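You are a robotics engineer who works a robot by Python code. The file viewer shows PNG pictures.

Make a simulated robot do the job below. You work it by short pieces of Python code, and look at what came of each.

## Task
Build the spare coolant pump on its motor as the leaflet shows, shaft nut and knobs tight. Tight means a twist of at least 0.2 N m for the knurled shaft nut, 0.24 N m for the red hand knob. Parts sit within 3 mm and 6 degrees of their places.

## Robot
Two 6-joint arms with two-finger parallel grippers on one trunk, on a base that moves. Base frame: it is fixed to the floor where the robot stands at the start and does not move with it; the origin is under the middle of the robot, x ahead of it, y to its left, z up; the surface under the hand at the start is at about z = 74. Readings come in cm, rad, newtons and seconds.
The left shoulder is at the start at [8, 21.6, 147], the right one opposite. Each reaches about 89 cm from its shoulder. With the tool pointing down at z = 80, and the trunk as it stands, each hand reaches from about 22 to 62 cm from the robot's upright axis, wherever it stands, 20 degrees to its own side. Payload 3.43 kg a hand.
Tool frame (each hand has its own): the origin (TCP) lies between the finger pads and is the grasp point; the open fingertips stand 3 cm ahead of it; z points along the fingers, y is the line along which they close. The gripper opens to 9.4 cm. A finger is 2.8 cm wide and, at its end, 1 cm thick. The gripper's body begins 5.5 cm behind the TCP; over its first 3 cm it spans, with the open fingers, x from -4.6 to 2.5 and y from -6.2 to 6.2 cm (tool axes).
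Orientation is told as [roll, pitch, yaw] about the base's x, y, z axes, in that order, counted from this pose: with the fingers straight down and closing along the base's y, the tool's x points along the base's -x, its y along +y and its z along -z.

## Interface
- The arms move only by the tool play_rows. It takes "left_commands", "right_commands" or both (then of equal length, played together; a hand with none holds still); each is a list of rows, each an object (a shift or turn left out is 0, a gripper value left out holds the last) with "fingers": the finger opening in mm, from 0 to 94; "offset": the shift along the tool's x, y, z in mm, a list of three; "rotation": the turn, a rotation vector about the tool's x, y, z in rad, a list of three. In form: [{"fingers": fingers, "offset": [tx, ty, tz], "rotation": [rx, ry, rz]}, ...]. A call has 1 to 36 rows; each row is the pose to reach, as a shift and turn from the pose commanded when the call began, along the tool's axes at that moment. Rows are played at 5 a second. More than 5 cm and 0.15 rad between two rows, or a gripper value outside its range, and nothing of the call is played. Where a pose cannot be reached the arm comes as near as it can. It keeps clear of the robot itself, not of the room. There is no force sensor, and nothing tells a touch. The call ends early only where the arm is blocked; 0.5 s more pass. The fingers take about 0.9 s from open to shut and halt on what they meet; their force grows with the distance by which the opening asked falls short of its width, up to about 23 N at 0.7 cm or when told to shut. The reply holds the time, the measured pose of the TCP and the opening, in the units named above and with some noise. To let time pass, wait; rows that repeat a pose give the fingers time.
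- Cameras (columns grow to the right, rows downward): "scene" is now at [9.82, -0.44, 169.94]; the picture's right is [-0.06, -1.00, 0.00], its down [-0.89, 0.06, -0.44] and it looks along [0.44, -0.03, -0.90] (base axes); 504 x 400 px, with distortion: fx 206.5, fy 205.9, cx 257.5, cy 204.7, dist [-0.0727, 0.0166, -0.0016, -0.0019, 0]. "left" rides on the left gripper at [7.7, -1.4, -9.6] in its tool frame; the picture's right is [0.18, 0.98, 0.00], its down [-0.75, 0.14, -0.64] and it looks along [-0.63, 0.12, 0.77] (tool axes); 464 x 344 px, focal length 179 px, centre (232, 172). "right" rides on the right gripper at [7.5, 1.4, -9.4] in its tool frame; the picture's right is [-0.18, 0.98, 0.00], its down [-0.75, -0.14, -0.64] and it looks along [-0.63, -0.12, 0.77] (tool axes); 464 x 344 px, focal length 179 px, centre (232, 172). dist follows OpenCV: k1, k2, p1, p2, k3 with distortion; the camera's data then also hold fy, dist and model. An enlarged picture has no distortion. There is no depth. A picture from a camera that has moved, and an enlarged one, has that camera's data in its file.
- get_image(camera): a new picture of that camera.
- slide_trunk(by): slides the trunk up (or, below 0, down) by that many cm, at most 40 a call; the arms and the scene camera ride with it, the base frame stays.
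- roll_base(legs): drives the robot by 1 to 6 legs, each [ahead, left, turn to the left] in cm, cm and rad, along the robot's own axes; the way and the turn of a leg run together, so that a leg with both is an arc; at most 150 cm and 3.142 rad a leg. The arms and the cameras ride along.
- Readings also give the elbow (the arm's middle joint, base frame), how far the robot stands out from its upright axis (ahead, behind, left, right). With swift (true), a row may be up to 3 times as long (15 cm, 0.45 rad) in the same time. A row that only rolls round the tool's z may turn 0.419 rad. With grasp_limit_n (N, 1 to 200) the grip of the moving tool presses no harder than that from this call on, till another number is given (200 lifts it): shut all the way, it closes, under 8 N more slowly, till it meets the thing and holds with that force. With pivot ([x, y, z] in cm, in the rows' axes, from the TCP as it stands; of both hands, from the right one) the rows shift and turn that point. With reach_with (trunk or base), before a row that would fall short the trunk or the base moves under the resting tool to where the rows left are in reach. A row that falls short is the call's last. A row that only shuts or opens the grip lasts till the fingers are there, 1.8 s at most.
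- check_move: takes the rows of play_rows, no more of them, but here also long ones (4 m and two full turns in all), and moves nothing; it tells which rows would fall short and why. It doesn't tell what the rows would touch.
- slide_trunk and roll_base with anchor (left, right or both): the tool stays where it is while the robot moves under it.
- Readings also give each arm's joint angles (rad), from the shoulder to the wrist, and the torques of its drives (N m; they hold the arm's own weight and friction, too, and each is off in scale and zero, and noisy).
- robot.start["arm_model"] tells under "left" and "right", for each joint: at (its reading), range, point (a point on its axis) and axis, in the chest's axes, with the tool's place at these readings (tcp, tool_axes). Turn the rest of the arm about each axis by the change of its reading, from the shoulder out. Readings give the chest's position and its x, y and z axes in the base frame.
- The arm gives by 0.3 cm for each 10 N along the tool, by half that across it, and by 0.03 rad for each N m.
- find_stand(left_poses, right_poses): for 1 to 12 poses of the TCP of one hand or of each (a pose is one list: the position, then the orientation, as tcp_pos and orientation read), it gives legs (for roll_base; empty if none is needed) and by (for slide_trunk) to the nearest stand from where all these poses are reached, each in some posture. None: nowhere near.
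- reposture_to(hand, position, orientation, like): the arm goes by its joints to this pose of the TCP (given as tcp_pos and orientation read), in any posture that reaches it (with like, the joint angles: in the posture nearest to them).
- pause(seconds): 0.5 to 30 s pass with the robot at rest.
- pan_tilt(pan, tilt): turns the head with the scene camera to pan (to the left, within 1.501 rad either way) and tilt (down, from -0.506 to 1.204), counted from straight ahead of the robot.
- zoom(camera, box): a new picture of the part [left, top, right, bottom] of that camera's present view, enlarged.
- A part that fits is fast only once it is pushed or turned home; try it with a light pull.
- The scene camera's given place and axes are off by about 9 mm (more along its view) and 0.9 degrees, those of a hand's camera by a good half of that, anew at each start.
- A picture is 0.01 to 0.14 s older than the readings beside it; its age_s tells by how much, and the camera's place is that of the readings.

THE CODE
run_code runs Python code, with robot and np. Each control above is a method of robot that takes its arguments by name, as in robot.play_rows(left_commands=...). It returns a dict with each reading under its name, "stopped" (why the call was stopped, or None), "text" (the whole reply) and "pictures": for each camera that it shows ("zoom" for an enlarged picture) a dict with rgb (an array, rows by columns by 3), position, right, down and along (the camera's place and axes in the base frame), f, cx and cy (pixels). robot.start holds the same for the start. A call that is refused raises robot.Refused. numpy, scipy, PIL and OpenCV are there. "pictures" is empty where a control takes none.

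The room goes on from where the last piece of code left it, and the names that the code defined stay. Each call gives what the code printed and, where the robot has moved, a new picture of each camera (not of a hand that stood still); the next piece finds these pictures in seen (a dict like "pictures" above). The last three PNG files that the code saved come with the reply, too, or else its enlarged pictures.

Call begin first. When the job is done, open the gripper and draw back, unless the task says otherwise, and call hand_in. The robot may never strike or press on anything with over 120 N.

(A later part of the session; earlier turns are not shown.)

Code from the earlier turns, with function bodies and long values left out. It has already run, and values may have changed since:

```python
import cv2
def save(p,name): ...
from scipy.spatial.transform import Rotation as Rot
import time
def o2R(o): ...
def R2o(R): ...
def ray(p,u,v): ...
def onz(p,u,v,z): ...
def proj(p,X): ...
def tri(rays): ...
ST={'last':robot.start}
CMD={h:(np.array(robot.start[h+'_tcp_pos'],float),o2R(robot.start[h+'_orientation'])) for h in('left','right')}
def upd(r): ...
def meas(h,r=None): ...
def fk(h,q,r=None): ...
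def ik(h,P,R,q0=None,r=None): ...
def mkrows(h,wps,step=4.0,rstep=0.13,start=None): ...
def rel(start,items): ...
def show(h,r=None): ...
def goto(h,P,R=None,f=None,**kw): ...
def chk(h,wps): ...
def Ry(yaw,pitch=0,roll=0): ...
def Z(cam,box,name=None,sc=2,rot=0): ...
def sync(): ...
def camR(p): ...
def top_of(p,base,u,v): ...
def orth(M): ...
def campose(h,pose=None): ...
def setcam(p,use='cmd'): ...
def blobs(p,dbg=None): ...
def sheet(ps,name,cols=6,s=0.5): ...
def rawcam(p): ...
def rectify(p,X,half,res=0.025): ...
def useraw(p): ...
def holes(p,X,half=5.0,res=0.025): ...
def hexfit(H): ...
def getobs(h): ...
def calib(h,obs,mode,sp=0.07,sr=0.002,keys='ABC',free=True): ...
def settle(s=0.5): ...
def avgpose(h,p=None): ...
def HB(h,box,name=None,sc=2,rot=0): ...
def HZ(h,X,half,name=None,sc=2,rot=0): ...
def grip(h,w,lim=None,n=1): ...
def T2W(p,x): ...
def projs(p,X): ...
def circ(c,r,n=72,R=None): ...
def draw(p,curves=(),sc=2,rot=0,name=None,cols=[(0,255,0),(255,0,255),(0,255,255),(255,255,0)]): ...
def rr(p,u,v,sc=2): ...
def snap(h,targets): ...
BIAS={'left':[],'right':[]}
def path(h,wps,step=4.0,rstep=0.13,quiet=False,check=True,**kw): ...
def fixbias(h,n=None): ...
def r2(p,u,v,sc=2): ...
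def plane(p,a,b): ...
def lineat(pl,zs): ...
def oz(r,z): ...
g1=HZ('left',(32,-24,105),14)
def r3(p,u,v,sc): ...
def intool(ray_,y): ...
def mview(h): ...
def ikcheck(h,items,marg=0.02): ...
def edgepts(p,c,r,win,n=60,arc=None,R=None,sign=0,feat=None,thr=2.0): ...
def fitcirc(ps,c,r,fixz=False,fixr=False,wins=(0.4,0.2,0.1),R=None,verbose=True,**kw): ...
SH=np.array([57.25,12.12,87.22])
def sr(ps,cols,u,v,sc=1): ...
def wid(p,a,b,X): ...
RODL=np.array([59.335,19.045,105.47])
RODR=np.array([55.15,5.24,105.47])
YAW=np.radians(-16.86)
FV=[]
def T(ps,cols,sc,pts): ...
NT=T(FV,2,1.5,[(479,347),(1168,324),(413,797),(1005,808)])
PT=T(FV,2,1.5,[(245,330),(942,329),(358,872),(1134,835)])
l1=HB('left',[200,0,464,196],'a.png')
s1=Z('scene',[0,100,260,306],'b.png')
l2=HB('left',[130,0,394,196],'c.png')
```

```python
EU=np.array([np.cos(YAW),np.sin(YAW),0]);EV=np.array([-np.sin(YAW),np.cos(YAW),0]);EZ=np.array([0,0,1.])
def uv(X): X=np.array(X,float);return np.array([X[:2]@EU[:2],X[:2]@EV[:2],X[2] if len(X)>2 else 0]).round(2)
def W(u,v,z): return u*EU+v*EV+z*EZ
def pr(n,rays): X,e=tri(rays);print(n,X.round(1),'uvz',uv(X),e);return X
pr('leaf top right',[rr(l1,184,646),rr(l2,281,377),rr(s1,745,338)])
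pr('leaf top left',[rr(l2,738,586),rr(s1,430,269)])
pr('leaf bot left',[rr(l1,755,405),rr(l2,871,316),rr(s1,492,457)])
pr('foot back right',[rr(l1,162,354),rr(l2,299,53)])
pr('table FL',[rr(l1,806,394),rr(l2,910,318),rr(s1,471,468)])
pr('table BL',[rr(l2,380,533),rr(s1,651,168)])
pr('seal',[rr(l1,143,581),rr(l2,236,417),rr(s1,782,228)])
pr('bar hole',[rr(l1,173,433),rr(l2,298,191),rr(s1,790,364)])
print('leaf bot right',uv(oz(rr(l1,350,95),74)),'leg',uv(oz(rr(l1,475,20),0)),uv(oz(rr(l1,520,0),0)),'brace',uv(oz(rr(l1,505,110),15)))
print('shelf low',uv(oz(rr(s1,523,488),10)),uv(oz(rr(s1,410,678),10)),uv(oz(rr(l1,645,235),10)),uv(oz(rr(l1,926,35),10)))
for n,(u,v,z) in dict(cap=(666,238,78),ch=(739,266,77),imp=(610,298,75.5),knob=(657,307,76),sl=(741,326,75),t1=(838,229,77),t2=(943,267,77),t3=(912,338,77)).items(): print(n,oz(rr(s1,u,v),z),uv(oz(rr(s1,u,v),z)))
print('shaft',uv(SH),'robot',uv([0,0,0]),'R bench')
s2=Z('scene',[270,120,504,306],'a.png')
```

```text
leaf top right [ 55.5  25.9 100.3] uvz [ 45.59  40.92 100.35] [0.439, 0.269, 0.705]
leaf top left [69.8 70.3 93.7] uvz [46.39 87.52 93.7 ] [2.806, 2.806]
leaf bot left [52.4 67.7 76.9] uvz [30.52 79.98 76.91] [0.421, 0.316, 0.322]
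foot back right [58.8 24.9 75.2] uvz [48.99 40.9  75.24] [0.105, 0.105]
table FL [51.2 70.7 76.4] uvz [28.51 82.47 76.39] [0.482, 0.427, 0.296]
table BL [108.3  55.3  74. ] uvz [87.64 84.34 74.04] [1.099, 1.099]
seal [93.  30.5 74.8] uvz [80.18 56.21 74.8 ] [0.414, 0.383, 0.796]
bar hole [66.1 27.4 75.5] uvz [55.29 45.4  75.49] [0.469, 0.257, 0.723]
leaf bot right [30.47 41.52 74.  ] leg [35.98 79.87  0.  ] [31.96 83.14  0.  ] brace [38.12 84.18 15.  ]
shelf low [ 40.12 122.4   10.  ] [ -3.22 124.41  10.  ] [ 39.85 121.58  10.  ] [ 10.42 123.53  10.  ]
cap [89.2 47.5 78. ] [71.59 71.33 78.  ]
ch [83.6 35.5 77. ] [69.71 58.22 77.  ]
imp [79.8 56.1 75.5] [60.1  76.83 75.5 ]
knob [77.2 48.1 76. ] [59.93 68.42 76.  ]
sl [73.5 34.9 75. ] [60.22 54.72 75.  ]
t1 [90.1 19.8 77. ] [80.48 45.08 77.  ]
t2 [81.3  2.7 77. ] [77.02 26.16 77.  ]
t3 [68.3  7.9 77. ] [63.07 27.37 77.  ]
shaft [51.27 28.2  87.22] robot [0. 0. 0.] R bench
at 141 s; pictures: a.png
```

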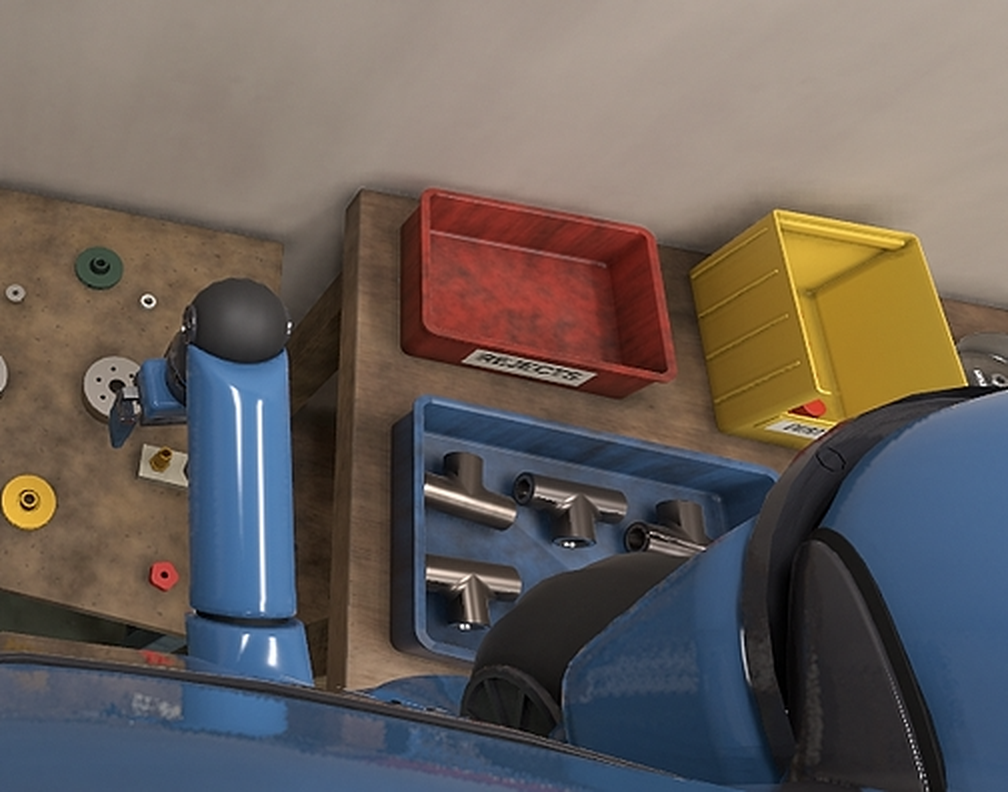

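```python
s2b=s2
print('Rbench corner',[uv(oz(rr(s2,362,190),z)) for z in(85,90,95)],[uv(oz(rr(s2,346,685),z)) for z in(85,90,95)])
pr('bench corner',[rr(s2,362,190),r3(g1,0,503,2.5)])
pr('blue bin corner',[rr(s2,418,398),r3(g1,392,488,2.5)])
pr('blue bin corner2',[rr(s2,415,640),r3(g1,862,608,2.5)])
def sdbox(P,lo,hi):
    c=(np.array(lo)+hi)/2;h=(np.array(hi)-lo)/2;q=np.abs(P-c)-h
    return np.linalg.norm(np.maximum(q,0),axis=1)+np.minimum(q.max(1),0)
def sdcyl(P,c,r,z0,z1):
    q=np.c_[np.linalg.norm(P[:,:2]-np.array(c[:2]),axis=1)-r,np.abs(P[:,2]-(z0+z1)/2)-(z1-z0)/2]
    return np.linalg.norm(np.maximum(q,0),axis=1)+np.minimum(q.max(1),0)
def sdleaf(P):
    V=np.array([(30.2,74),(45.9,100.8),(49.3,74)]);Q=P[:,[0,2]];d=np.full(len(P),1e9);ins=np.ones(len(P),bool)
    for i in range(3):
        a,b=V[i],V[(i+1)%3];e=b-a;t=np.clip((Q-a)@e/(e@e),0,1);d=np.minimum(d,np.linalg.norm(Q-a-t[:,None]*e,axis=1))
        ins&=(e[0]*(Q[:,1]-a[1])-e[1]*(Q[:,0]-a[0]))<0
    d=np.where(ins,-d,d);w=np.abs(P[:,1]-63)-22.3
    return np.hypot(np.maximum(d,0),np.maximum(w,0))+np.minimum(np.maximum(d,w),0)
OBS={'table':lambda P:sdbox(P,(28,-30,70),(87.7,84.4,74)),'wall':lambda P:88.5-P[:,0],'leaflet':sdleaf,
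'plate':lambda P:sdbox(P,(41.3,18.6,74),(58.5,37.8,86.42)),'rodL':lambda P:sdcyl(P,uv(RODL),0.4,86,105.5),'rodR':lambda P:sdcyl(P,uv(RODR),0.4,86,105.5),
'shaft':lambda P:np.minimum(sdcyl(P,uv(SH),0.6,86,99.1),sdcyl(P,uv(SH),0.4,86,101)),'flange':lambda P:sdcyl(P,uv(SH),4.5,86,87.22),'tray':lambda P:sdbox(P,(62.5,25,74),(81.5,47,77.5)),
'rbench':lambda P:sdbox(P,(25,-150,0),(88,-32.5,92)),'bins':lambda P:sdbox(P,(25,-150,0),(88,-36.5,101))}
def boxpts(lo,hi,s=0.7):
    g=[np.linspace(a,b,max(2,int(np.ceil((b-a)/s))+1)) for a,b in zip(lo,hi)];G=np.stack(np.meshgrid(*g,indexing='ij'),-1).reshape(-1,3)
    m=(np.isclose(G,lo)|np.isclose(G,hi)).any(1);return G[m]
def grippts(h,w):
    L=[];w=w/2
    for s in(1,-1):
        for lo,hi in(((-1.4,w,0),(1.4,w+1.0,3)),((-1.45,w,-4.3),(1.45,w+1.8,0.1)),((-1.7,w-0.3,-5.6),(1.7,w+1.8,-4.3))):
            B=boxpts(lo,hi,0.4);B[:,1]*=s;L.append(B)
    nf=sum(len(x) for x in L)
    L+=[boxpts((-2.5,-5.8,-10.5),(2.5,5.8,-5.55),0.5),boxpts((-4.6,-2.5,-9.6),(-2.4,2.5,-6.2)),boxpts((-3.5,-3.5,-17),(3.5,3.5,-10.5),1)]
    cy=1.5 if h=='right' else -1.4;cx=8.2 if h=='right' else 7.6
    B=boxpts((-1.3,-1.9,-1.3),(1.3,1.9,1.3))@Rot.from_euler('y',0.69).as_matrix().T+[cx,cy,-11.1];L.append(B)
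    L.append(boxpts((3.4,cy-.6,-12.8),(7,cy+.6,-11.4)))
    return np.vstack(L),nf
_gp={}
Buv=np.array([EU,EV,EZ])
def clear(h,P,R,q,w=9.4,r=None,skip=()):
    k=(h,round(w,1))
    if k not in _gp:_gp[k]=grippts(h,w)
    G,nf=_gp[k];Gw=(P+G@R.T)@Buv.T
    _,_,pts=fk(h,q,r);S=[];rad=[]
    for a,b,ra in((pts[1],pts[3],6.0),(pts[3],pts[4],5.2),(pts[4],pts[5],4.2)):
        for t in np.linspace(0,1,12):S.append(a+(b-a)*t);rad.append(ra)
    S=np.array(S)@Buv.T;rad=np.array(rad);out={}
    for n,f in OBS.items():
        if n in skip: continue
        d=f(Gw);out[n+':finger']=d[:nf].min();out[n+':hand']=d[nf:].min();out[n+':arm']=(f(S)-rad).min()
    return out
def worst(o,n=3): return [(k,round(float(v),2)) for k,v in sorted(o.items(),key=lambda x:x[1])[:n]]
def stand(u,v,hd,z):
    a=YAW+hd;return {'chest position':W(u,v,z),'chest axes':Rot.from_euler('z',a).as_matrix().T.tolist(),'left_joint angles':[0,.3,0,1.2,0,-1.3,0],'right_joint angles':[0,.3,0,1.2,0,-1.3,0]}
def ik2(h,P,R,r):
    best=None
    for q6 in(0,2.2,-2.2):
        q,e=ik(h,np.array(P,float),R,q0=[0,.3,0,1.2,0,-1.3,q6],r=r)
        if best is None or e<best[1]-1e-3:best=(q,e)
        if e<0.02:break
    return best
def test(h,P,R,r,w=9.4,n=3):
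    q,e=ik2(h,P,R,r);print('  ',uv(P),q,e,worst(clear(h,np.array(P,float),R,q,w,r),n));return q,e
TH=np.radians(30)
def Rt(al,th=TH): return Ry(YAW+al+np.pi,th)      # fingers point towards bench azimuth al; camera on that side
def tcp_for(X,R,zlow,xc=-1.0):
    """TCP such that the vertical through X crosses the fingertip edge at xc and the lowest fingertip corner is at zlow"""
    low=min((R@np.array([x,0,3.]))[2] for x in(-1.4,1.4));c=R@np.array([xc,0,3.])
    return np.array([X[0]-c[0],X[1]-c[1],zlow-low])
SEAL=np.array([93.0,30.5,74.7])
for st in[(2,30,-0.8,141),(2,38,-0.8,141),(2,24,-0.8,138)]:
    r=stand(*st);print(st,'shoulder',uv(fk('left',[0]*7,r)[2][1]))
    for al in(0.0,0.6,-0.4):
        R=Rt(al);test('left',tcp_for(SEAL,R,74.1),R,r,4.5)
    r=stand(*st[:3],150)
    for zl in(102,87.3): R=Rt(0);test('left',tcp_for(SH,R,zl),R,r,3.0)
```

```text
Rbench corner [array([ 89.38, -36.34,  85.  ]), array([ 84.85, -34.16,  90.  ]), array([ 80.42, -31.95,  95.  ])] [array([ 24.56, -35.19,  85.  ]), array([ 23.73, -33.14,  90.  ]), array([ 22.87, -31.  ,  95.  ])]
bench corner [ 68.5 -56.9  90.3] uvz [ 82.1  -34.62  90.32] [2.173, 2.173]
blue bin corner [ 40.6 -51.6  95.5] uvz [ 53.83 -37.6   95.51] [0.502, 0.502]
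blue bin corner2 [ 16.6 -43.7  95.3] uvz [ 28.58 -37.02  95.3 ] [0.321, 0.321]
(2, 30, -0.8, 141) shoulder [ 23.03  39.31 141.02]
   [79.52 56.16 77.4 ] [ 1.15   0.549  0.     0.582  0.285 -0.654  2.607] 0.0 [('table:finger', 0.1), ('leaflet:arm', 0.91), ('tray:hand', 4.82)]
   [79.63 55.8  77.4 ] [ 1.019  0.555  0.     0.57  -0.31  -0.657 -2.56 ] 0.0 [('table:finger', 0.1), ('leaflet:arm', 1.84), ('tray:hand', 3.67)]
   [79.57 56.41 77.4 ] [ 1.22   0.741  0.     0.218 -2.524  0.674 -1.252] 0.59 [('table:finger', 0.1), ('wall:hand', 5.15), ('wall:finger', 5.16)]
   [ 50.64  28.2  105.3 ] [ 0.231 -0.39   0.     2.328 -0.274 -1.489 -2.613] 0.0 [('shaft:finger', 1.51), ('rodR:finger', 3.49), ('rodL:finger', 3.54)]
   [50.64 28.2  90.6 ] [ 0.231 -0.398  0.     1.87  -0.317 -1.042 -2.472] 0.0 [('flange:finger', 0.08), ('shaft:hand', 0.64), ('plate:finger', 0.88)]
(2, 38, -0.8, 141) shoulder [ 23.03  47.31 141.02]
   [79.52 56.16 77.4 ] [ 0.989  0.434  0.     0.78   0.146 -0.704  2.865] 0.0 [('leaflet:arm', -1.47), ('table:finger', 0.1), ('tray:hand', 4.82)]
   [79.63 55.8  77.4 ] [ 0.856  0.49   0.     0.685 -0.387 -0.755 -2.371] 0.0 [('table:finger', 0.1), ('leaflet:arm', 0.39), ('tray:hand', 3.67)]
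   [79.57 56.41 77.4 ] [ 1.071  0.528  0.     0.619  0.459 -0.777  2.2  ] 0.0 [('table:finger', 0.1), ('leaflet:arm', 0.83), ('wall:hand', 5.15)]
   [ 50.64  28.2  105.3 ] [-0.033 -0.235  0.     2.211 -0.379 -1.604 -2.394] 0.0 [('shaft:finger', 1.51), ('rodR:finger', 3.49), ('rodL:finger', 3.54)]
   [50.64 28.2  90.6 ] [-0.033 -0.258  0.     1.766 -0.413 -1.17  -2.211] 0.0 [('flange:finger', 0.08), ('shaft:hand', 0.64), ('plate:finger', 0.88)]
(2, 24, -0.8, 138) shoulder [ 23.03  33.31 138.02]
   [79.52 56.16 77.4 ] [ 1.259  0.59   0.     0.614  0.329 -0.755  2.493] 0.0 [('leaflet:arm', -0.02), ('table:finger', 0.1), ('tray:hand', 4.82)]
   [79.63 55.8  77.4 ] [ 1.134  0.554  0.     0.68  -0.197 -0.735 -2.763] 0.0 [('leaflet:arm', -0.12), ('table:finger', 0.1), ('rodL:arm', 1.63)]
   [79.57 56.41 77.4 ] [ 1.32   0.799  0.     0.218  0.602 -0.767  1.836] 0.74 [('table:finger', 0.1), ('leaflet:arm', 4.65), ('wall:hand', 5.15)]
   [ 50.64  28.2  105.3 ] [ 0.515 -0.469  0.     2.378 -0.143 -1.404 -2.869] 0.0 [('shaft:finger', 1.51), ('rodR:finger', 3.49), ('rodL:finger', 3.54)]
   [50.64 28.2  90.6 ] [ 0.515 -0.465  0.     1.912 -0.174 -0.948 -2.791] 0.0 [('flange:finger', 0.08), ('shaft:hand', 0.64), ('plate:finger', 0.88)]
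at 141 s; pictures: none, as the robot has not moved
```

```python
res=[]
t0=time.time()
for u0 in(3,):
  for hd in(-0.9,):
    for v0 in(22,28,34,40):
      for z in(141,143,145,147):
        for al in(0.0,0.3,0.7):
            r=stand(u0,v0,hd,z);R=Rt(al);P=tcp_for(SEAL,R,74.1);q,e=ik2('left',P,R,r)
            if e>0.03 or q[3]<0.3 or abs(q[5])<0.3 or abs(q[6])>2.92: continue
            o=clear('left',P,R,q,4.5,r);res.append((round(min(v for k,v in o.items() if k.endswith('arm')),2),u0,v0,hd,z,al,q))
res.sort(key=lambda x:-x[0])
for x in res[:12]: print(x)
print(time.time()-t0)
```

```text
(np.float64(3.42), 3, 34, -0.9, 143, 0.7, array([ 1.069,  0.533,  0.   ,  0.536, -0.431, -0.653, -2.321]))
(np.float64(2.49), 3, 40, -0.9, 143, 0.7, array([ 0.943,  0.491,  0.   ,  0.61 , -0.476, -0.731, -2.186]))
(np.float64(2.34), 3, 40, -0.9, 145, 0.3, array([ 1.028,  0.471,  0.   ,  0.57 , -0.17 , -0.53 , -2.846]))
(np.float64(2.19), 3, 40, -0.9, 145, 0.0, array([ 1.1  ,  0.474,  0.   ,  0.564,  0.197, -0.532,  2.797]))
(np.float64(1.92), 3, 28, -0.9, 141, 0.7, array([ 1.19 ,  0.536,  0.   ,  0.605, -0.323, -0.68 , -2.527]))
(np.float64(1.33), 3, 28, -0.9, 141, 0.0, array([ 1.342,  0.543,  0.   ,  0.592,  0.345, -0.684,  2.481]))
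(np.float64(1.24), 3, 34, -0.9, 143, 0.0, array([ 1.226,  0.483,  0.   ,  0.624,  0.277, -0.626,  2.63 ]))
(np.float64(0.55), 3, 34, -0.9, 141, 0.7, array([ 1.069,  0.461,  0.   ,  0.735, -0.373, -0.77 , -2.397]))
(np.float64(-0.07), 3, 40, -0.9, 141, 0.7, array([ 0.943,  0.432,  0.   ,  0.785, -0.425, -0.834, -2.257]))
(np.float64(-0.24), 3, 40, -0.9, 143, 0.3, array([ 1.028,  0.401,  0.   ,  0.763, -0.141, -0.652, -2.88 ]))
(np.float64(-0.38), 3, 40, -0.9, 143, 0.0, array([ 1.1  ,  0.403,  0.   ,  0.76 ,  0.164, -0.655,  2.837]))
(np.float64(-1.13), 3, 34, -0.9, 141, 0.0, array([ 1.226,  0.425,  0.   ,  0.795,  0.241, -0.734,  2.676]))
5.575445175170898
at 141 s; pictures: none, as the robot has not moved
```

```python
def basepose(): return np.array(ST['last']['robot x, y, heading'],float)
def drive(legs):
    b0=basepose();r=upd(robot.roll_base(legs=[[float(x) for x in l] for l in legs]));r=settle();b1=basepose()
    Rz=Rot.from_euler('z',b1[2]-b0[2]).as_matrix()
    for h in CMD:
        P,R=CMD[h];CMD[h]=(Rz@(P-[b0[0],b0[1],0])+[b1[0],b1[1],0],Rz@R);BIAS[h]=[]
        p,Rm=meas(h);print(h,'meas-cmd',(p-CMD[h][0]).round(2),Rot.from_matrix(Rm@CMD[h][1].T).as_rotvec().round(4))
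    print('base',b1,uv(b1[:2]),round(b1[2]-YAW,3),r['stopped'])
def slide_to(u,v):
    b=basepose();d=W(u,v,0)[:2]-b[:2];c,s=np.cos(b[2]),np.sin(b[2]);drive([[c*d[0]+s*d[1],-s*d[0]+c*d[1],0]])
def turn_to(hd): drive([[0,0,YAW+hd-basepose()[2]]])
def trunk_to(z):
    z0=TRZ[0];r=upd(robot.slide_trunk(by=float(z-z0)));TRZ[0]=z
    for h in CMD: CMD[h]=(CMD[h][0]+[0,0,z-z0],CMD[h][1])
    print('chest',r['chest position'],r['trunk travel left (down, up)'],r['stopped'])
TRZ=[150.37]
goto('left',(36,18,112),Ry(0,-0.45))
goto('right',(35,-19,110),Ry(0,-0.35))
fixbias('left');fixbias('right',12)
slide_to(3,34)
```

```text
left t 142.1 pos [35.94, 18.05, 111.96] ori [-0.001, -0.453, 0.001] w 9.42 q [-0.185, -0.346, 0.0, 2.531, -0.082, -1.737, 0.154] tq [0.96, 2.59, -0.66, 5.93, -0.07, 0.42, -0.03] stop None
right t 143.2 pos [34.92, -19.26, 109.92] ori [-0.001, -0.354, -0.004] w 9.34 q [-0.117, -0.34, 0.0, 2.484, -0.044, -1.794, 0.103] tq [0.18, 3.19, -0.76, 6.23, 0.01, 0.61, -0.18] stop None
bias left 3 [ 0.0133 -0.0267  0.0867  0.0032 -0.0015  0.0031] [0.071 0.13  0.098 0.003 0.001 0.002]
bias right 12 [-0.0758  0.015   0.0275 -0.0002 -0.001   0.0005] [0.094 0.147 0.072 0.002 0.002 0.003]
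left meas-cmd [-0.17  0.11 -0.14] [-0.005  -0.0015  0.004 ]
right meas-cmd [ 0.24 -0.43 -0.13] [0.0011 0.     0.0018]
base [1.255e+01 3.177e+01 3.000e-03] [ 2.8  34.04  0.  ] 0.297 None
at 146 s; pictures: scene, right, left
```

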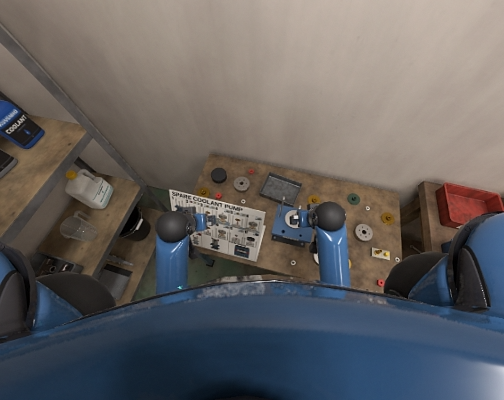

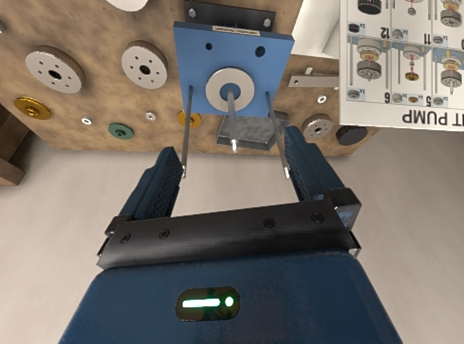

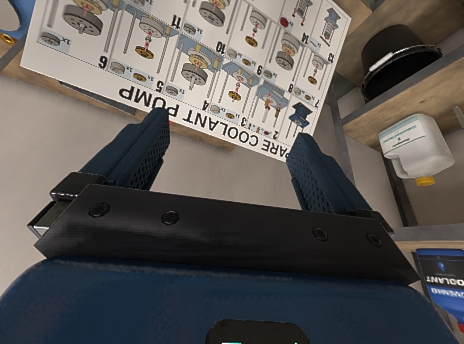

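```python
q=HZ('right',SH,6);fitcirc([q],SH,4.51,fixz=True,wins=(.8,.4,.25,.12),feat=[1,0,-1],sign=-1)
a=HB('left',[190,60,310,150],'a.png',2.3,2);b=HB('left',[20,0,200,134],'b.png',2.3,2);b=HB('left',[180,0,350,126],'c.png',2.3,2)
```

```text
c [57.247 12.087 87.22 ] r 4.508 n 57 mad 0.006 inl 1.0
at 146 s; pictures: a.png, b.png, c.png
```

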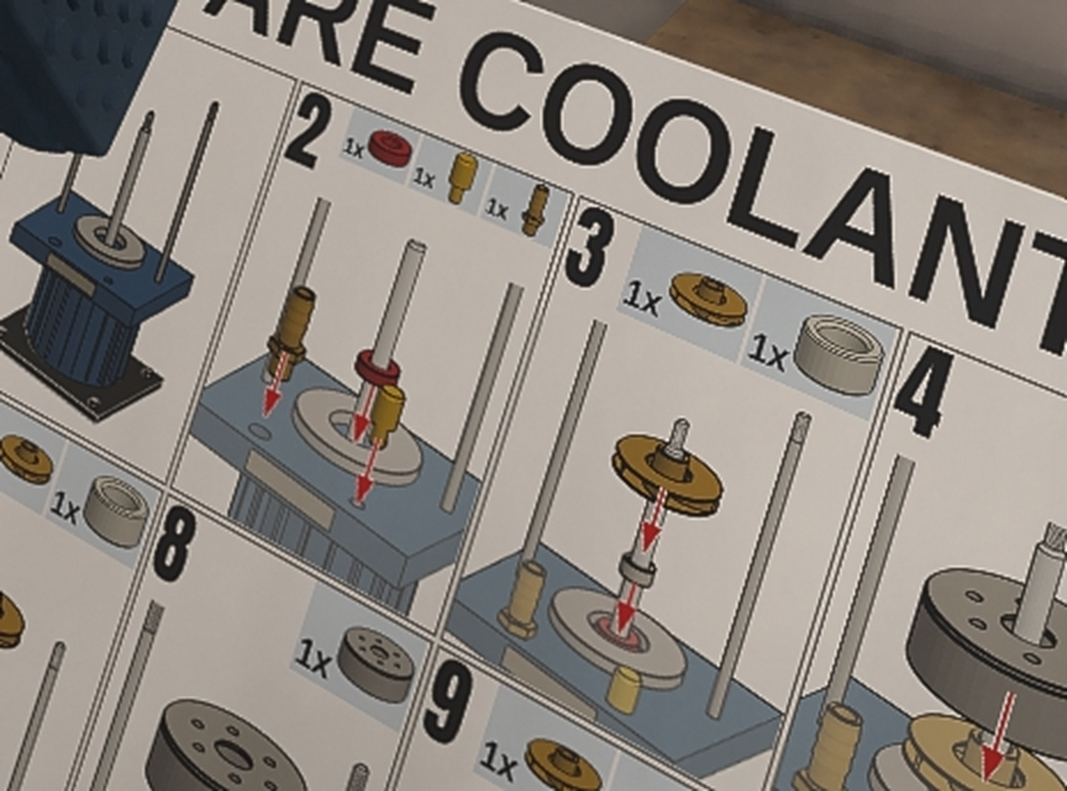

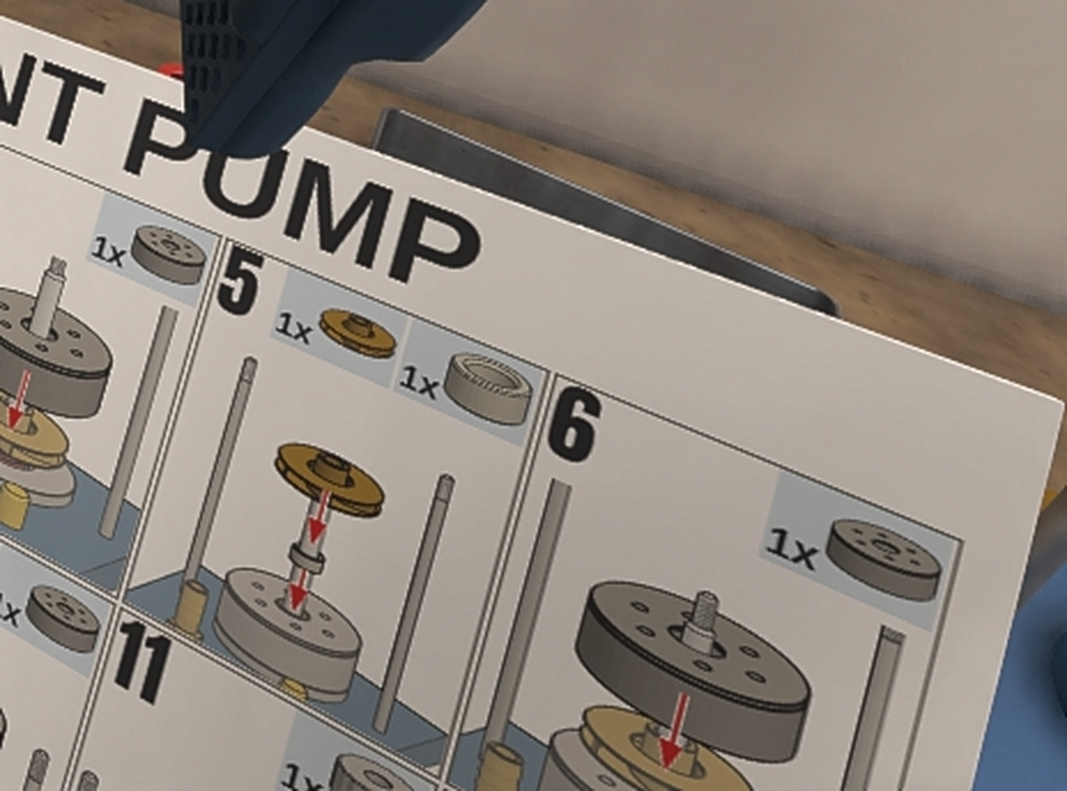

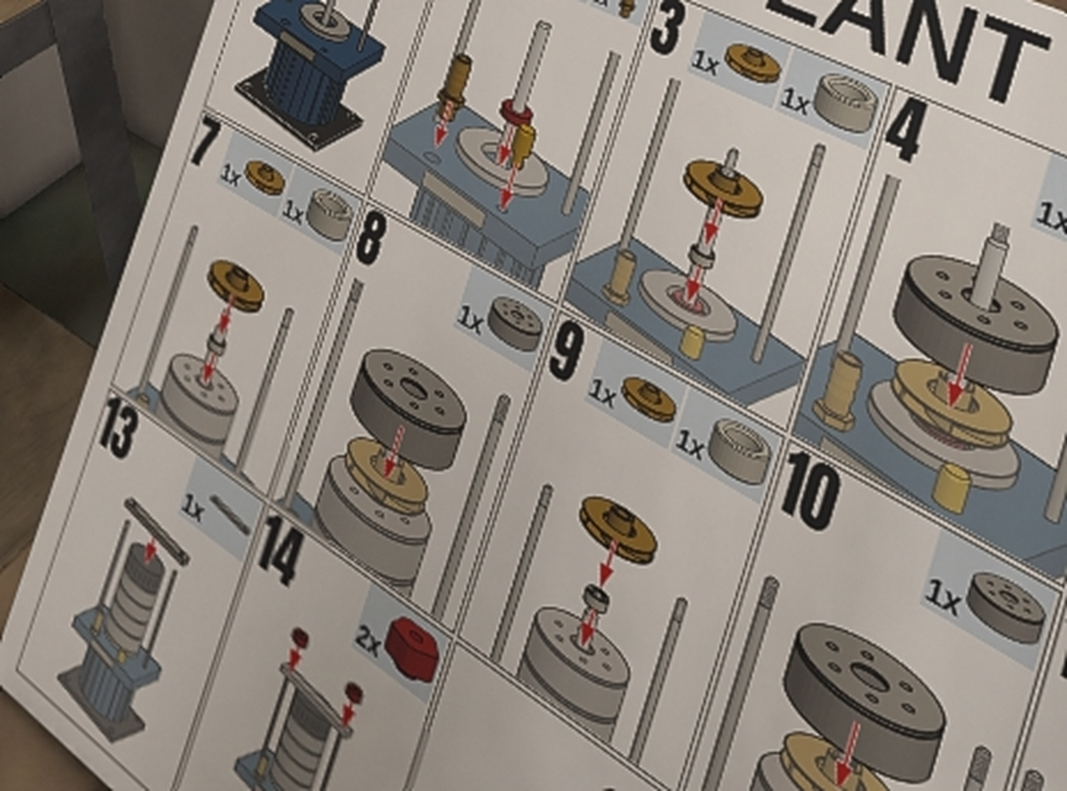

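```python
A0=W(30.5,41,74.3);up=W(45.6,41,100.4)-A0;Lh=np.linalg.norm(up);up/=Lh
def leafimg(p,v0,v1,h0,h1,res=0.012):
    vv,hh=np.meshgrid(np.arange(v1,v0,-res),np.arange(h1,h0,-res))
    X=A0+(vv[...,None]-41)*EV+hh[...,None]*up;u=projs(p,X.reshape(-1,3)).reshape(*vv.shape,2)-.5
    return cv2.remap(p['rgb'],u[...,0].astype(np.float32),u[...,1].astype(np.float32),cv2.INTER_CUBIC)
def lp(v,h): return A0+(v-41)*EV+h*up
ims=[]
for v,hh in((45,20.5),(59,20.5),(59,12),(52,12)):
    p=HZ('left',lp(v,hh),4.5);ims.append(leafimg(p,v-4,v+4,hh-4,hh+4))
p=HZ('right',lp(47,4),6)
if p is not None: ims.append(leafimg(p,41,53,0,9,0.018))
sheet(ims,'a.png',3,0.8)
```

```text
Traceback (most recent call last):
  File "code39", line 10, in <module>
    p=HZ('left',lp(v,hh),4.5);ims.append(leafimg(p,v-4,v+4,hh-4,hh+4))
                                         ~~~~~~~^^^^^^^^^^^^^^^^^^^^^
  File "code39", line 5, in leafimg
    X=A0+(vv[...,None]-41)*EV+hh[...,None]*up;u=projs(p,X.reshape(-1,3)).reshape(*vv.shape,2)-.5
                                                ~~~~~^^^^^^^^^^^^^^^^^^^
  File "code16", line 27, in projs
    d=np.atleast_2d(X)-p['position'];z=d@p['along'];return np.c_[p['cx']+p['f']*(d@p['right'])/z,p['cy']+p['f']*(d@p['down'])/z]
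                       ~^^^^^^^^^^^^
TypeError: 'NoneType' object is not subscriptable
at 146 s; pictures: none, as the robot has not moved
```

```python
ims=[]
for h,v,hh in(('left',59.5,20.5),('left',73.5,13),('left',59.5,12.5),('right',45,20.5),('right',45,12.5),('right',47,4)):
    p=HZ(h,lp(v,hh),5)
    if p is not None: ims.append(leafimg(p,v-4.5,v+4.5,hh-4.5,hh+4.5,0.016))
sheet(ims,'a.png',3,0.9)
```

```text
at 146 s; pictures: a.png
```

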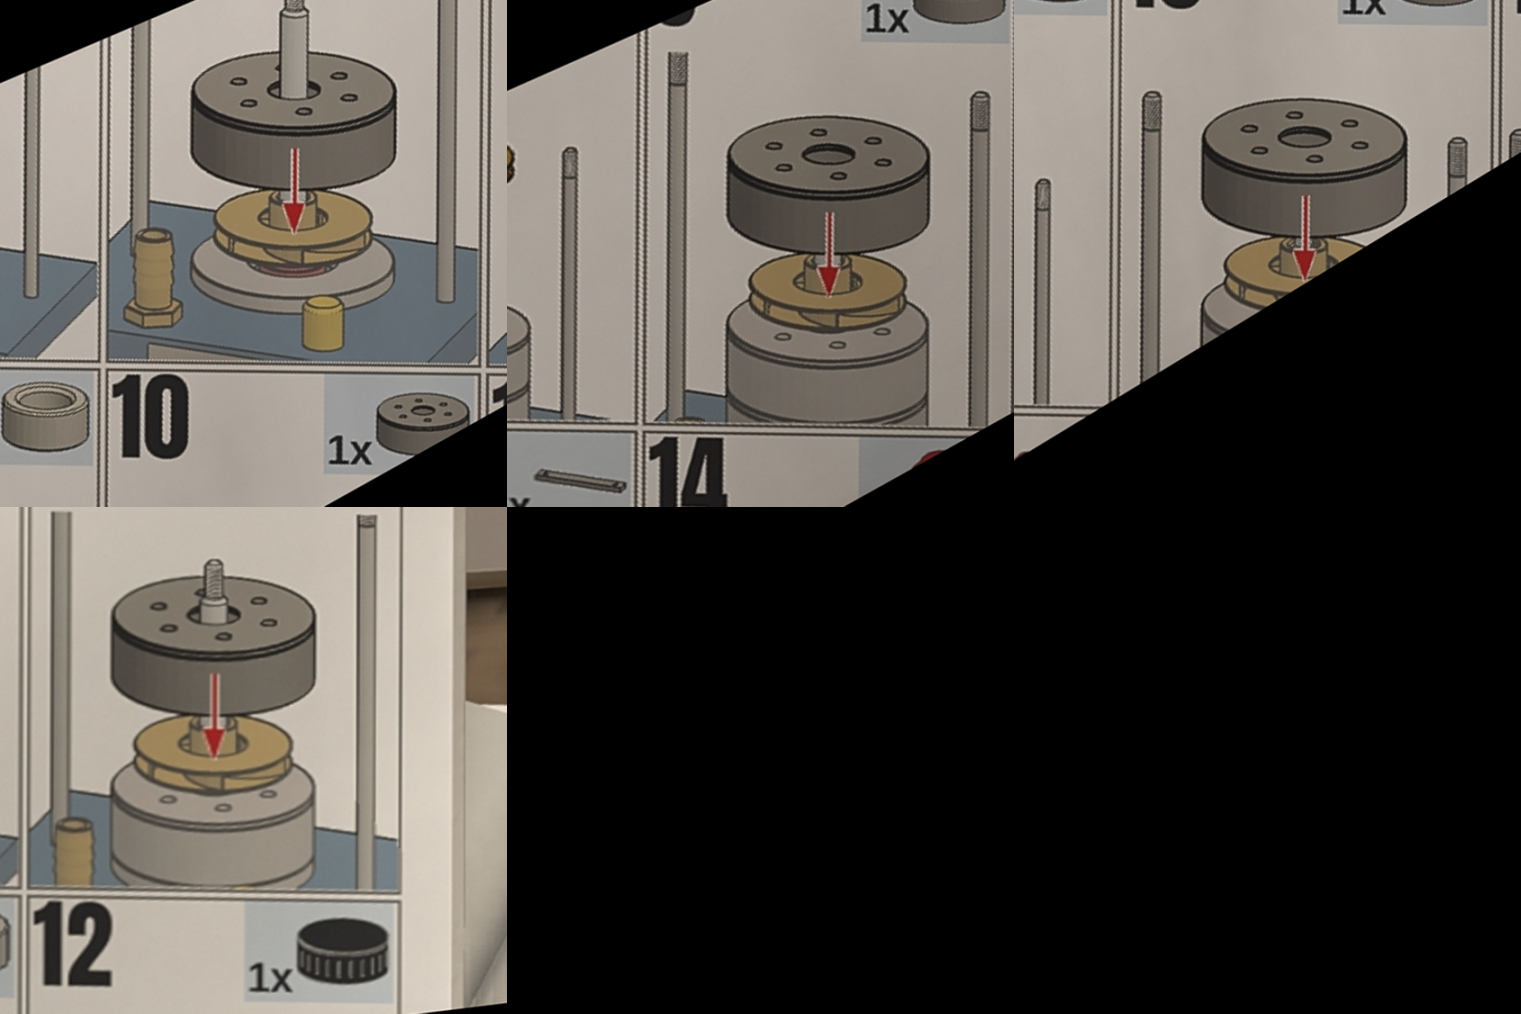

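```python
turn_to(-0.9)
print(uv(CMD['left'][0]),uv(CMD['right'][0]))
def pathclear(h,wps,w=None,skip=(),step=2.0):
    items=mkrows(h,wps,step,0.15);q=np.array(ST['last'][h+'_joint angles']);w=ST['last'][h+'_gripper_width'] if w is None else w;best={}
    for row,P,R in items:
        q,e=ik(h,P,R,q0=q)
        for k,v in clear(h,P,R,q,w,skip=skip).items(): best[k]=min(best.get(k,1e9),v)
    return best,q,e
def go(h,wps,mind=0.8,allow=(),w=None,**kw):
    b,q,e=pathclear(h,wps,w)
    bad=[(k,round(float(v),2)) for k,v in b.items() if v<mind and k not in allow]
    if bad: raise RuntimeError('too close %s'%bad)
    print('clear',worst({k:v for k,v in b.items()},3))
    return path(h,wps,**kw)
r=robot.pan_tilt(pan=1.0,tilt=1.1);upd(r)
for P,R in[(W(56,50,112),Ry(YAW+0.5,-0.1)),(W(62,58,108),Ry(YAW+0.5,0)),(W(66,58,100),Ry(YAW+0.5,0))]: test('left',P,R,ST['last'])
```

```text
left meas-cmd [-0.37 -0.03 -0.26] [-0.0019  0.0037  0.0025]
right meas-cmd [-0.69 -0.44 -0.25] [-0.0008 -0.0005 -0.0015]
base [13.23  31.83  -1.206] [ 3.43 34.3   0.  ] -0.912 None
[ 39.68  16.66 112.09] [  9.71  -4.99 110.03]
   [ 56.  50. 112.] [ 1.189 -0.081  0.     2.276 -0.026 -2.007  0.209] 3.72 [('leaflet:finger', 10.31), ('rodL:finger', 11.25), ('leaflet:arm', 13.93)]
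   [ 62.  58. 108.] [ 1.348  0.193  0.     1.86  -0.    -2.007  0.064] 2.05 [('leaflet:arm', 11.09), ('leaflet:finger', 12.84), ('rodL:arm', 14.09)]
   [ 66.  58. 100.] [ 1.31   0.259  0.     1.557 -0.    -1.817  0.102] 0.0 [('leaflet:arm', 9.25), ('rodL:arm', 12.47), ('leaflet:hand', 15.39)]
at 152 s; pictures: scene, right, left
```

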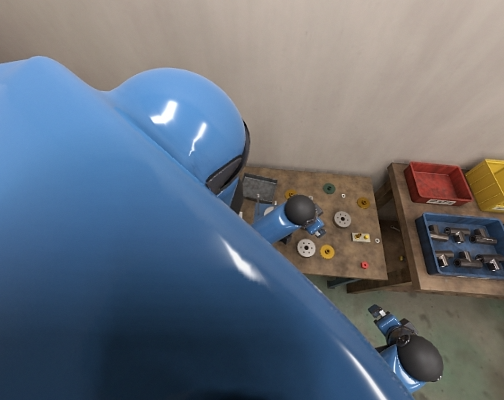

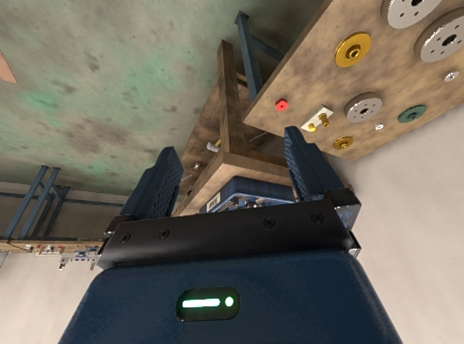

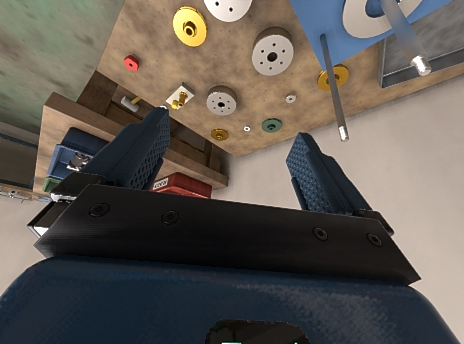

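```python
for h in CMD:
    p,Rm=meas(h);CMD[h]=(CMD[h][0]*0.2+0.8*p,orth(CMD[h][1]+Rm))
go('left',[(W(44,28,114),Ry(YAW-0.3,-0.5)),(W(58,50,112),Ry(YAW+0.4,-0.45)),(W(65,58,103),Ry(YAW+0.3,-0.05))]);settle()
LV=[HB('left',[0,0,464,344],'a.png',2,2)]
go('left',[(W(68,64,96),Ry(YAW+1.57,0.0))]);settle()
LV.append(HB('left',[0,0,464,344],'b.png',2,2))
go('left',[(W(67,60,96),Ry(YAW+3.14,0.0))]);settle()
LV.append(HB('left',[0,0,464,344],'c.png',2,2))
print(np.array(BIAS['left']).round(3))
```

```text
clear [('rodL:finger', 4.18), ('rodR:finger', 6.73), ('shaft:finger', 9.4)]
Traceback (most recent call last):
  File "code42", line 4, in <module>
    go('left',[(W(44,28,114),Ry(YAW-0.3,-0.5)),(W(58,50,112),Ry(YAW+0.4,-0.45)),(W(65,58,103),Ry(YAW+0.3,-0.05))]);settle()
    ~~^^^^^^^^^^^^^^^^^^^^^^^^^^^^^^^^^^^^^^^^^^^^^^^^^^^^^^^^^^^^^^^^^^^^^^^^^^^^^^^^^^^^^^^^^^^^^^^^^^^^^^^^^^^^
  File "code41", line 15, in go
    return path(h,wps,**kw)
  File "code21", line 16, in path
    if not ok: raise RuntimeError('unreachable %s'%(info,))
               ^^^^^^^^^^^^^^^^^^^^^^^^^^^^^^^^^^^^^^^^^^^^
RuntimeError: unreachable (0, array([ 44.1,   6.3, 112.3]), array([-0.133, -0.386,  0.   ,  2.566, -0.118, -1.731,  0.21 ]), 0.1)
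at 152 s; pictures: none, as the robot has not moved
```

```python
def jsplan(h,targets):
    q=ik(h,*CMD[h])[0];wps=[]
    for tg in targets:
        P,R=np.array(tg[0],float),tg[1]
        best=None
        for dq in(0,1.5,-1.5,3,-3):
            q0=q.copy();q0[6]=np.clip(q0[6]+dq,-2.9,2.9);q1,e=ik(h,P,R,q0=q0)
            if best is None or e<best[1]-1e-3: best=(q1,e)
            if e<0.03: break
        q1,e=best
        if e>0.05: raise RuntimeError('no ik %s %s %s'%(uv(P),q1,e))
        n=max(1,int(np.ceil(np.abs(q1-q).max()/0.11)),int(np.ceil(np.linalg.norm(P-fk(h,q)[0])/3.2)))
        for k in range(1,n):
            p,Rk,_=fk(h,q+(q1-q)*k/n);wps.append((p,orth(Rk)))
        wps.append((P,R));q=q1
    return wps,q
def gj(h,targets,**kw):
    wps,q=jsplan(h,targets);kw.setdefault('step',4.6);kw.setdefault('rstep',0.145);return go(h,wps,**kw)
gj('left',[(W(52,40,115),Ry(YAW+0.0,-0.6)),(W(60,52,110),Ry(YAW+0.3,-0.35)),(W(65,58,102),Ry(YAW+0.3,-0.05))]);settle()
LV=[HB('left',[0,0,464,344],'a.png',2,2)]
gj('left',[(W(68,62,96),Ry(YAW+1.57,0.0))]);settle()
LV.append(HB('left',[0,0,464,344],'b.png',2,2))
gj('left',[(W(67,60,96),Ry(YAW+3.0,0.0))]);settle()
LV.append(HB('left',[0,0,464,344],'c.png',2,2))
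print(np.array(BIAS['left']).round(3))
```

```text
Traceback (most recent call last):
  File "code43", line 20, in <module>
    gj('left',[(W(52,40,115),Ry(YAW+0.0,-0.6)),(W(60,52,110),Ry(YAW+0.3,-0.35)),(W(65,58,102),Ry(YAW+0.3,-0.05))]);settle()
    ~~^^^^^^^^^^^^^^^^^^^^^^^^^^^^^^^^^^^^^^^^^^^^^^^^^^^^^^^^^^^^^^^^^^^^^^^^^^^^^^^^^^^^^^^^^^^^^^^^^^^^^^^^^^^^
  File "code43", line 19, in gj
    wps,q=jsplan(h,targets);kw.setdefault('step',4.6);kw.setdefault('rstep',0.145);return go(h,wps,**kw)
          ~~~~~~^^^^^^^^^^^
  File "code43", line 12, in jsplan
    if e>0.05: raise RuntimeError('no ik %s %s %s'%(uv(P),q1,e))
               ^^^^^^^^^^^^^^^^^^^^^^^^^^^^^^^^^^^^^^^^^^^^^^^^^
RuntimeError: no ik [ 52.  40. 115.] [ 0.863 -0.418  0.     2.566 -0.03  -1.555  0.041] 2.57
at 152 s; pictures: none, as the robot has not moved
```

```python
gj('left',[(W(54,26,114),Ry(YAW-0.45,-0.55)),(W(61,52,110),Ry(YAW+0.3,-0.35)),(W(65,58,102),Ry(YAW+0.3,-0.05))]);settle()
LV=[HB('left',[0,0,464,344],'a.png',2,2)]
gj('left',[(W(68,62,96),Ry(YAW+1.57,0.0))]);settle()
LV.append(HB('left',[0,0,464,344],'b.png',2,2))
gj('left',[(W(67,60,96),Ry(YAW+3.0,0.0))]);settle()
LV.append(HB('left',[0,0,464,344],'c.png',2,2))
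print(np.array(BIAS['left']).round(3))
```

```text
clear [('rodR:finger', 4.52), ('rodL:finger', 8.03), ('shaft:finger', 9.13)]
left t 156.1 pos [78.68, 36.55, 101.92] ori [-0.003, -0.049, 0.005] w 9.42 q [1.325, 0.204, 0.0, 1.695, 0.009, -1.852, -0.11] tq [0.18, 12.22, -0.58, 6.38, -0.15, -0.07, 0.05] stop None
clear [('leaflet:arm', 9.11), ('rodL:arm', 12.84), ('wall:finger', 14.0)]
left t 159.5 pos [82.74, 39.74, 96.01] ori [-0.001, -0.004, 1.281] w 9.42 q [1.374, 0.344, 0.0, 1.311, -0.002, -1.653, 1.114] tq [0.47, 15.36, -0.66, 6.22, -0.07, 0.08, -0.03] stop None
clear [('leaflet:arm', 8.43), ('wall:hand', 11.33), ('rodL:arm', 12.74)]
left t 163.2 pos [81.21, 37.97, 95.87] ori [-0.002, -0.003, 2.707] w 9.42 q [1.344, 0.293, 0.0, 1.381, -0.003, -1.676, 2.569] tq [0.91, 13.8, -0.64, 6.71, 0.02, 0.12, 0.0] stop None
[[-0.348 -0.105 -0.08  -0.003  0.001 -0.001]
 [-0.319  0.127  0.01   0.004 -0.002  0.005]
 [-0.312 -0.019 -0.13   0.003  0.002  0.001]]
at 164 s; pictures: scene, left, a.png, b.png, c.png
```

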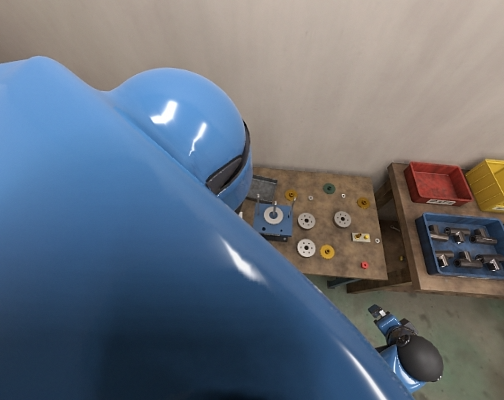

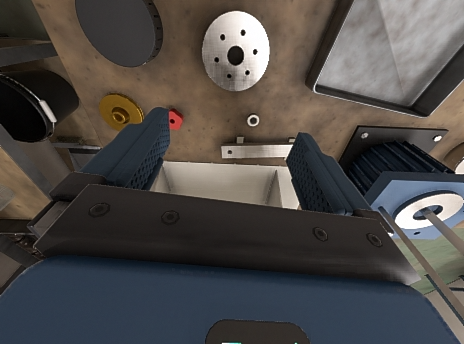

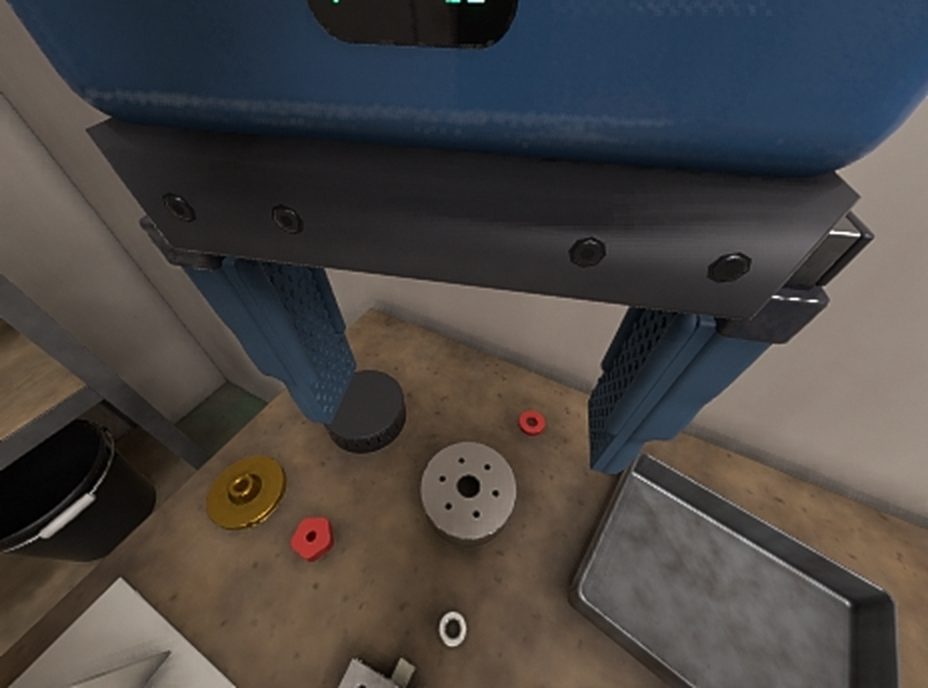

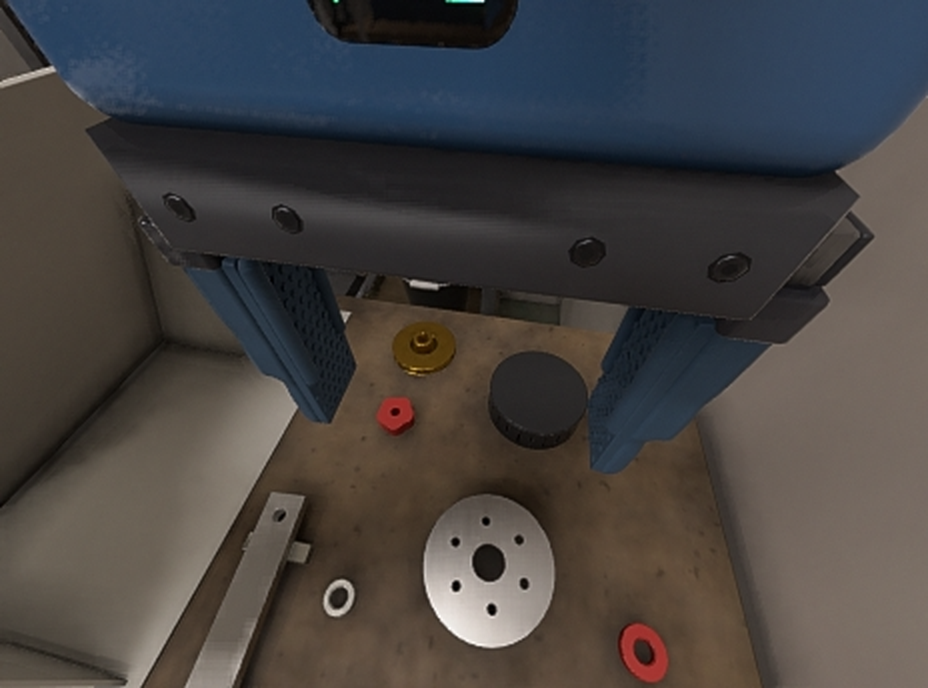

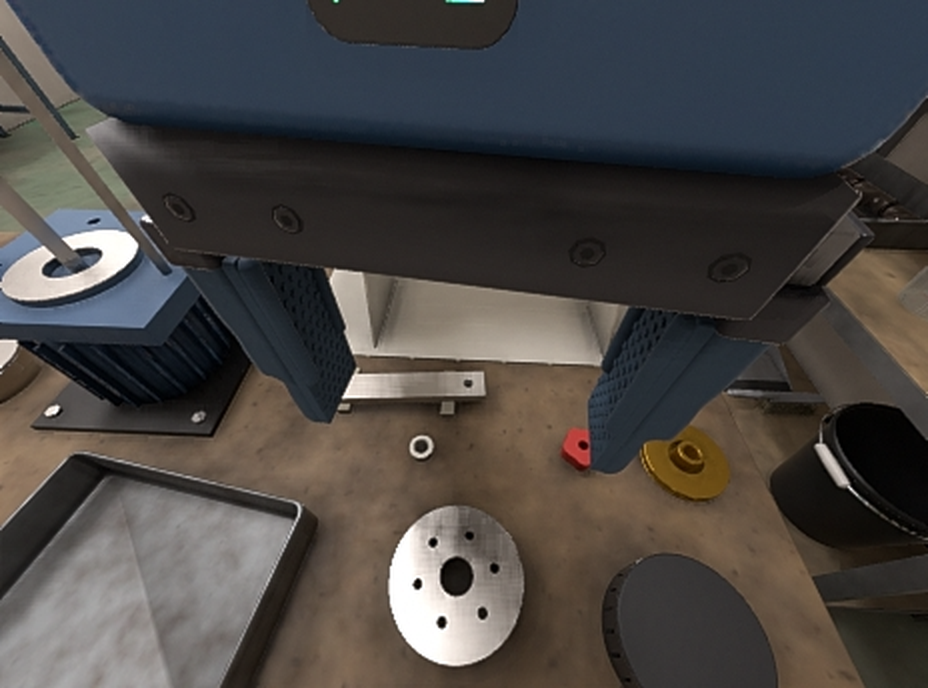

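```python
fixbias('left')
for p in LV: 
    p['cmd']=(p['cmd'][0]+[-0.33,0,-0.07],p['cmd'][1]);p['avg']=(p['avg'][0]+np.array([-0.33,0,-0.07])/3,p['avg'][1]);setcam(p,'avg')
LP={}
for n,pts in dict(seal=[(532,422),(643,652),None],ch=[(468,486),(488,563),(456,576)],sl=[(452,629),(339,597),(421,446)],knob=[(311,536),(395,412),(583,445)],imp=[(241,484),(425,337),(688,453)],barL=[None,(279,516),(468,384)]).items():
    LP[n]=pr(n,[r2(p,*x) for p,x in zip(LV,pts) if x])
gj('left',[(W(70,58,100),Ry(YAW+0.3,-0.1))])
trunk_to(143.37)
SV=[]
for P,R in[(W(75,56,86),Ry(YAW+0.1,-0.15)),(W(77,53,84),Ry(YAW+1.2,-0.1)),(W(76,58,84),Ry(YAW-0.9,-0.15))]:
    gj('left',[(P,R)]);settle();SV.append(HZ('left',LP['seal'],2.5))
sheet(SV,'a.png',3,1)
```

```text
bias left 3 [-3.265e-01  1.300e-03 -6.670e-02  1.200e-03  3.000e-04  1.900e-03] [0.016 0.096 0.058 0.003 0.002 0.003]
seal [93.7 31.1 74.8] uvz [80.68 56.91 74.8 ] [0.019, 0.019]
ch [84.4 36.9 76.8] uvz [70.05 59.75 76.8 ] [0.025, 0.046, 0.022]
sl [73.8 36.2 74.8] uvz [60.16 56.08 74.85] [0.007, 0.009, 0.002]
knob [77.7 49.8 76. ] uvz [59.97 70.19 75.96] [0.021, 0.024, 0.037]
imp [80.7 58.3 76.1] uvz [60.37 79.2  76.15] [0.097, 0.183, 0.2]
barL [68.8 42.  75.3] uvz [53.64 60.09 75.26] [0.02, 0.02]
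clear [('leaflet:arm', 8.34), ('wall:hand', 11.62), ('rodL:arm', 12.21)]
left t 168.9 pos [83.85, 35.35, 100.05] ori [-0.001, -0.095, 0.007] w 9.42 q [1.283, 0.311, 0.0, 1.484, 0.009, -1.698, -0.068] tq [0.6, 14.47, -0.6, 6.23, -0.07, 0.1, 0.05] stop None
chest [12.74, 31.59, 143.43] [-76.6, 7.4] None
clear [('leaflet:arm', 2.77), ('tray:finger', 6.23), ('rodL:arm', 7.91)]
left t 171.6 pos [88.1, 31.72, 86.03] ori [0.0, -0.145, -0.195] w 9.42 q [1.218, 0.412, 0.0, 1.107, 0.03, -1.375, -0.211] tq [0.98, 15.42, -0.67, 6.58, 0.04, 0.07, 0.0] stop None
clear [('leaflet:arm', 3.3), ('tray:finger', 4.43), ('wall:finger', 4.92)]
left t 175.4 pos [89.14, 28.43, 84.04] ori [0.001, -0.092, 0.903] w 9.42 q [1.114, 0.552, 0.0, 0.817, -0.08, -1.318, 1.016] tq [0.33, 18.22, -0.61, 5.95, -0.21, 0.11, 0.03] stop None
clear [('tray:finger', 3.87), ('wall:finger', 5.06), ('wall:hand', 5.43)]
left t 180.8 pos [89.64, 33.41, 84.14] ori [-0.005, -0.152, -1.2] w 9.42 q [1.293, 0.585, 0.0, 0.754, 0.154, -1.302, -1.321] tq [0.79, 18.48, -0.76, 5.76, 0.1, 0.12, 0.06] stop None
at 181 s; pictures: scene, right, left, a.png
```

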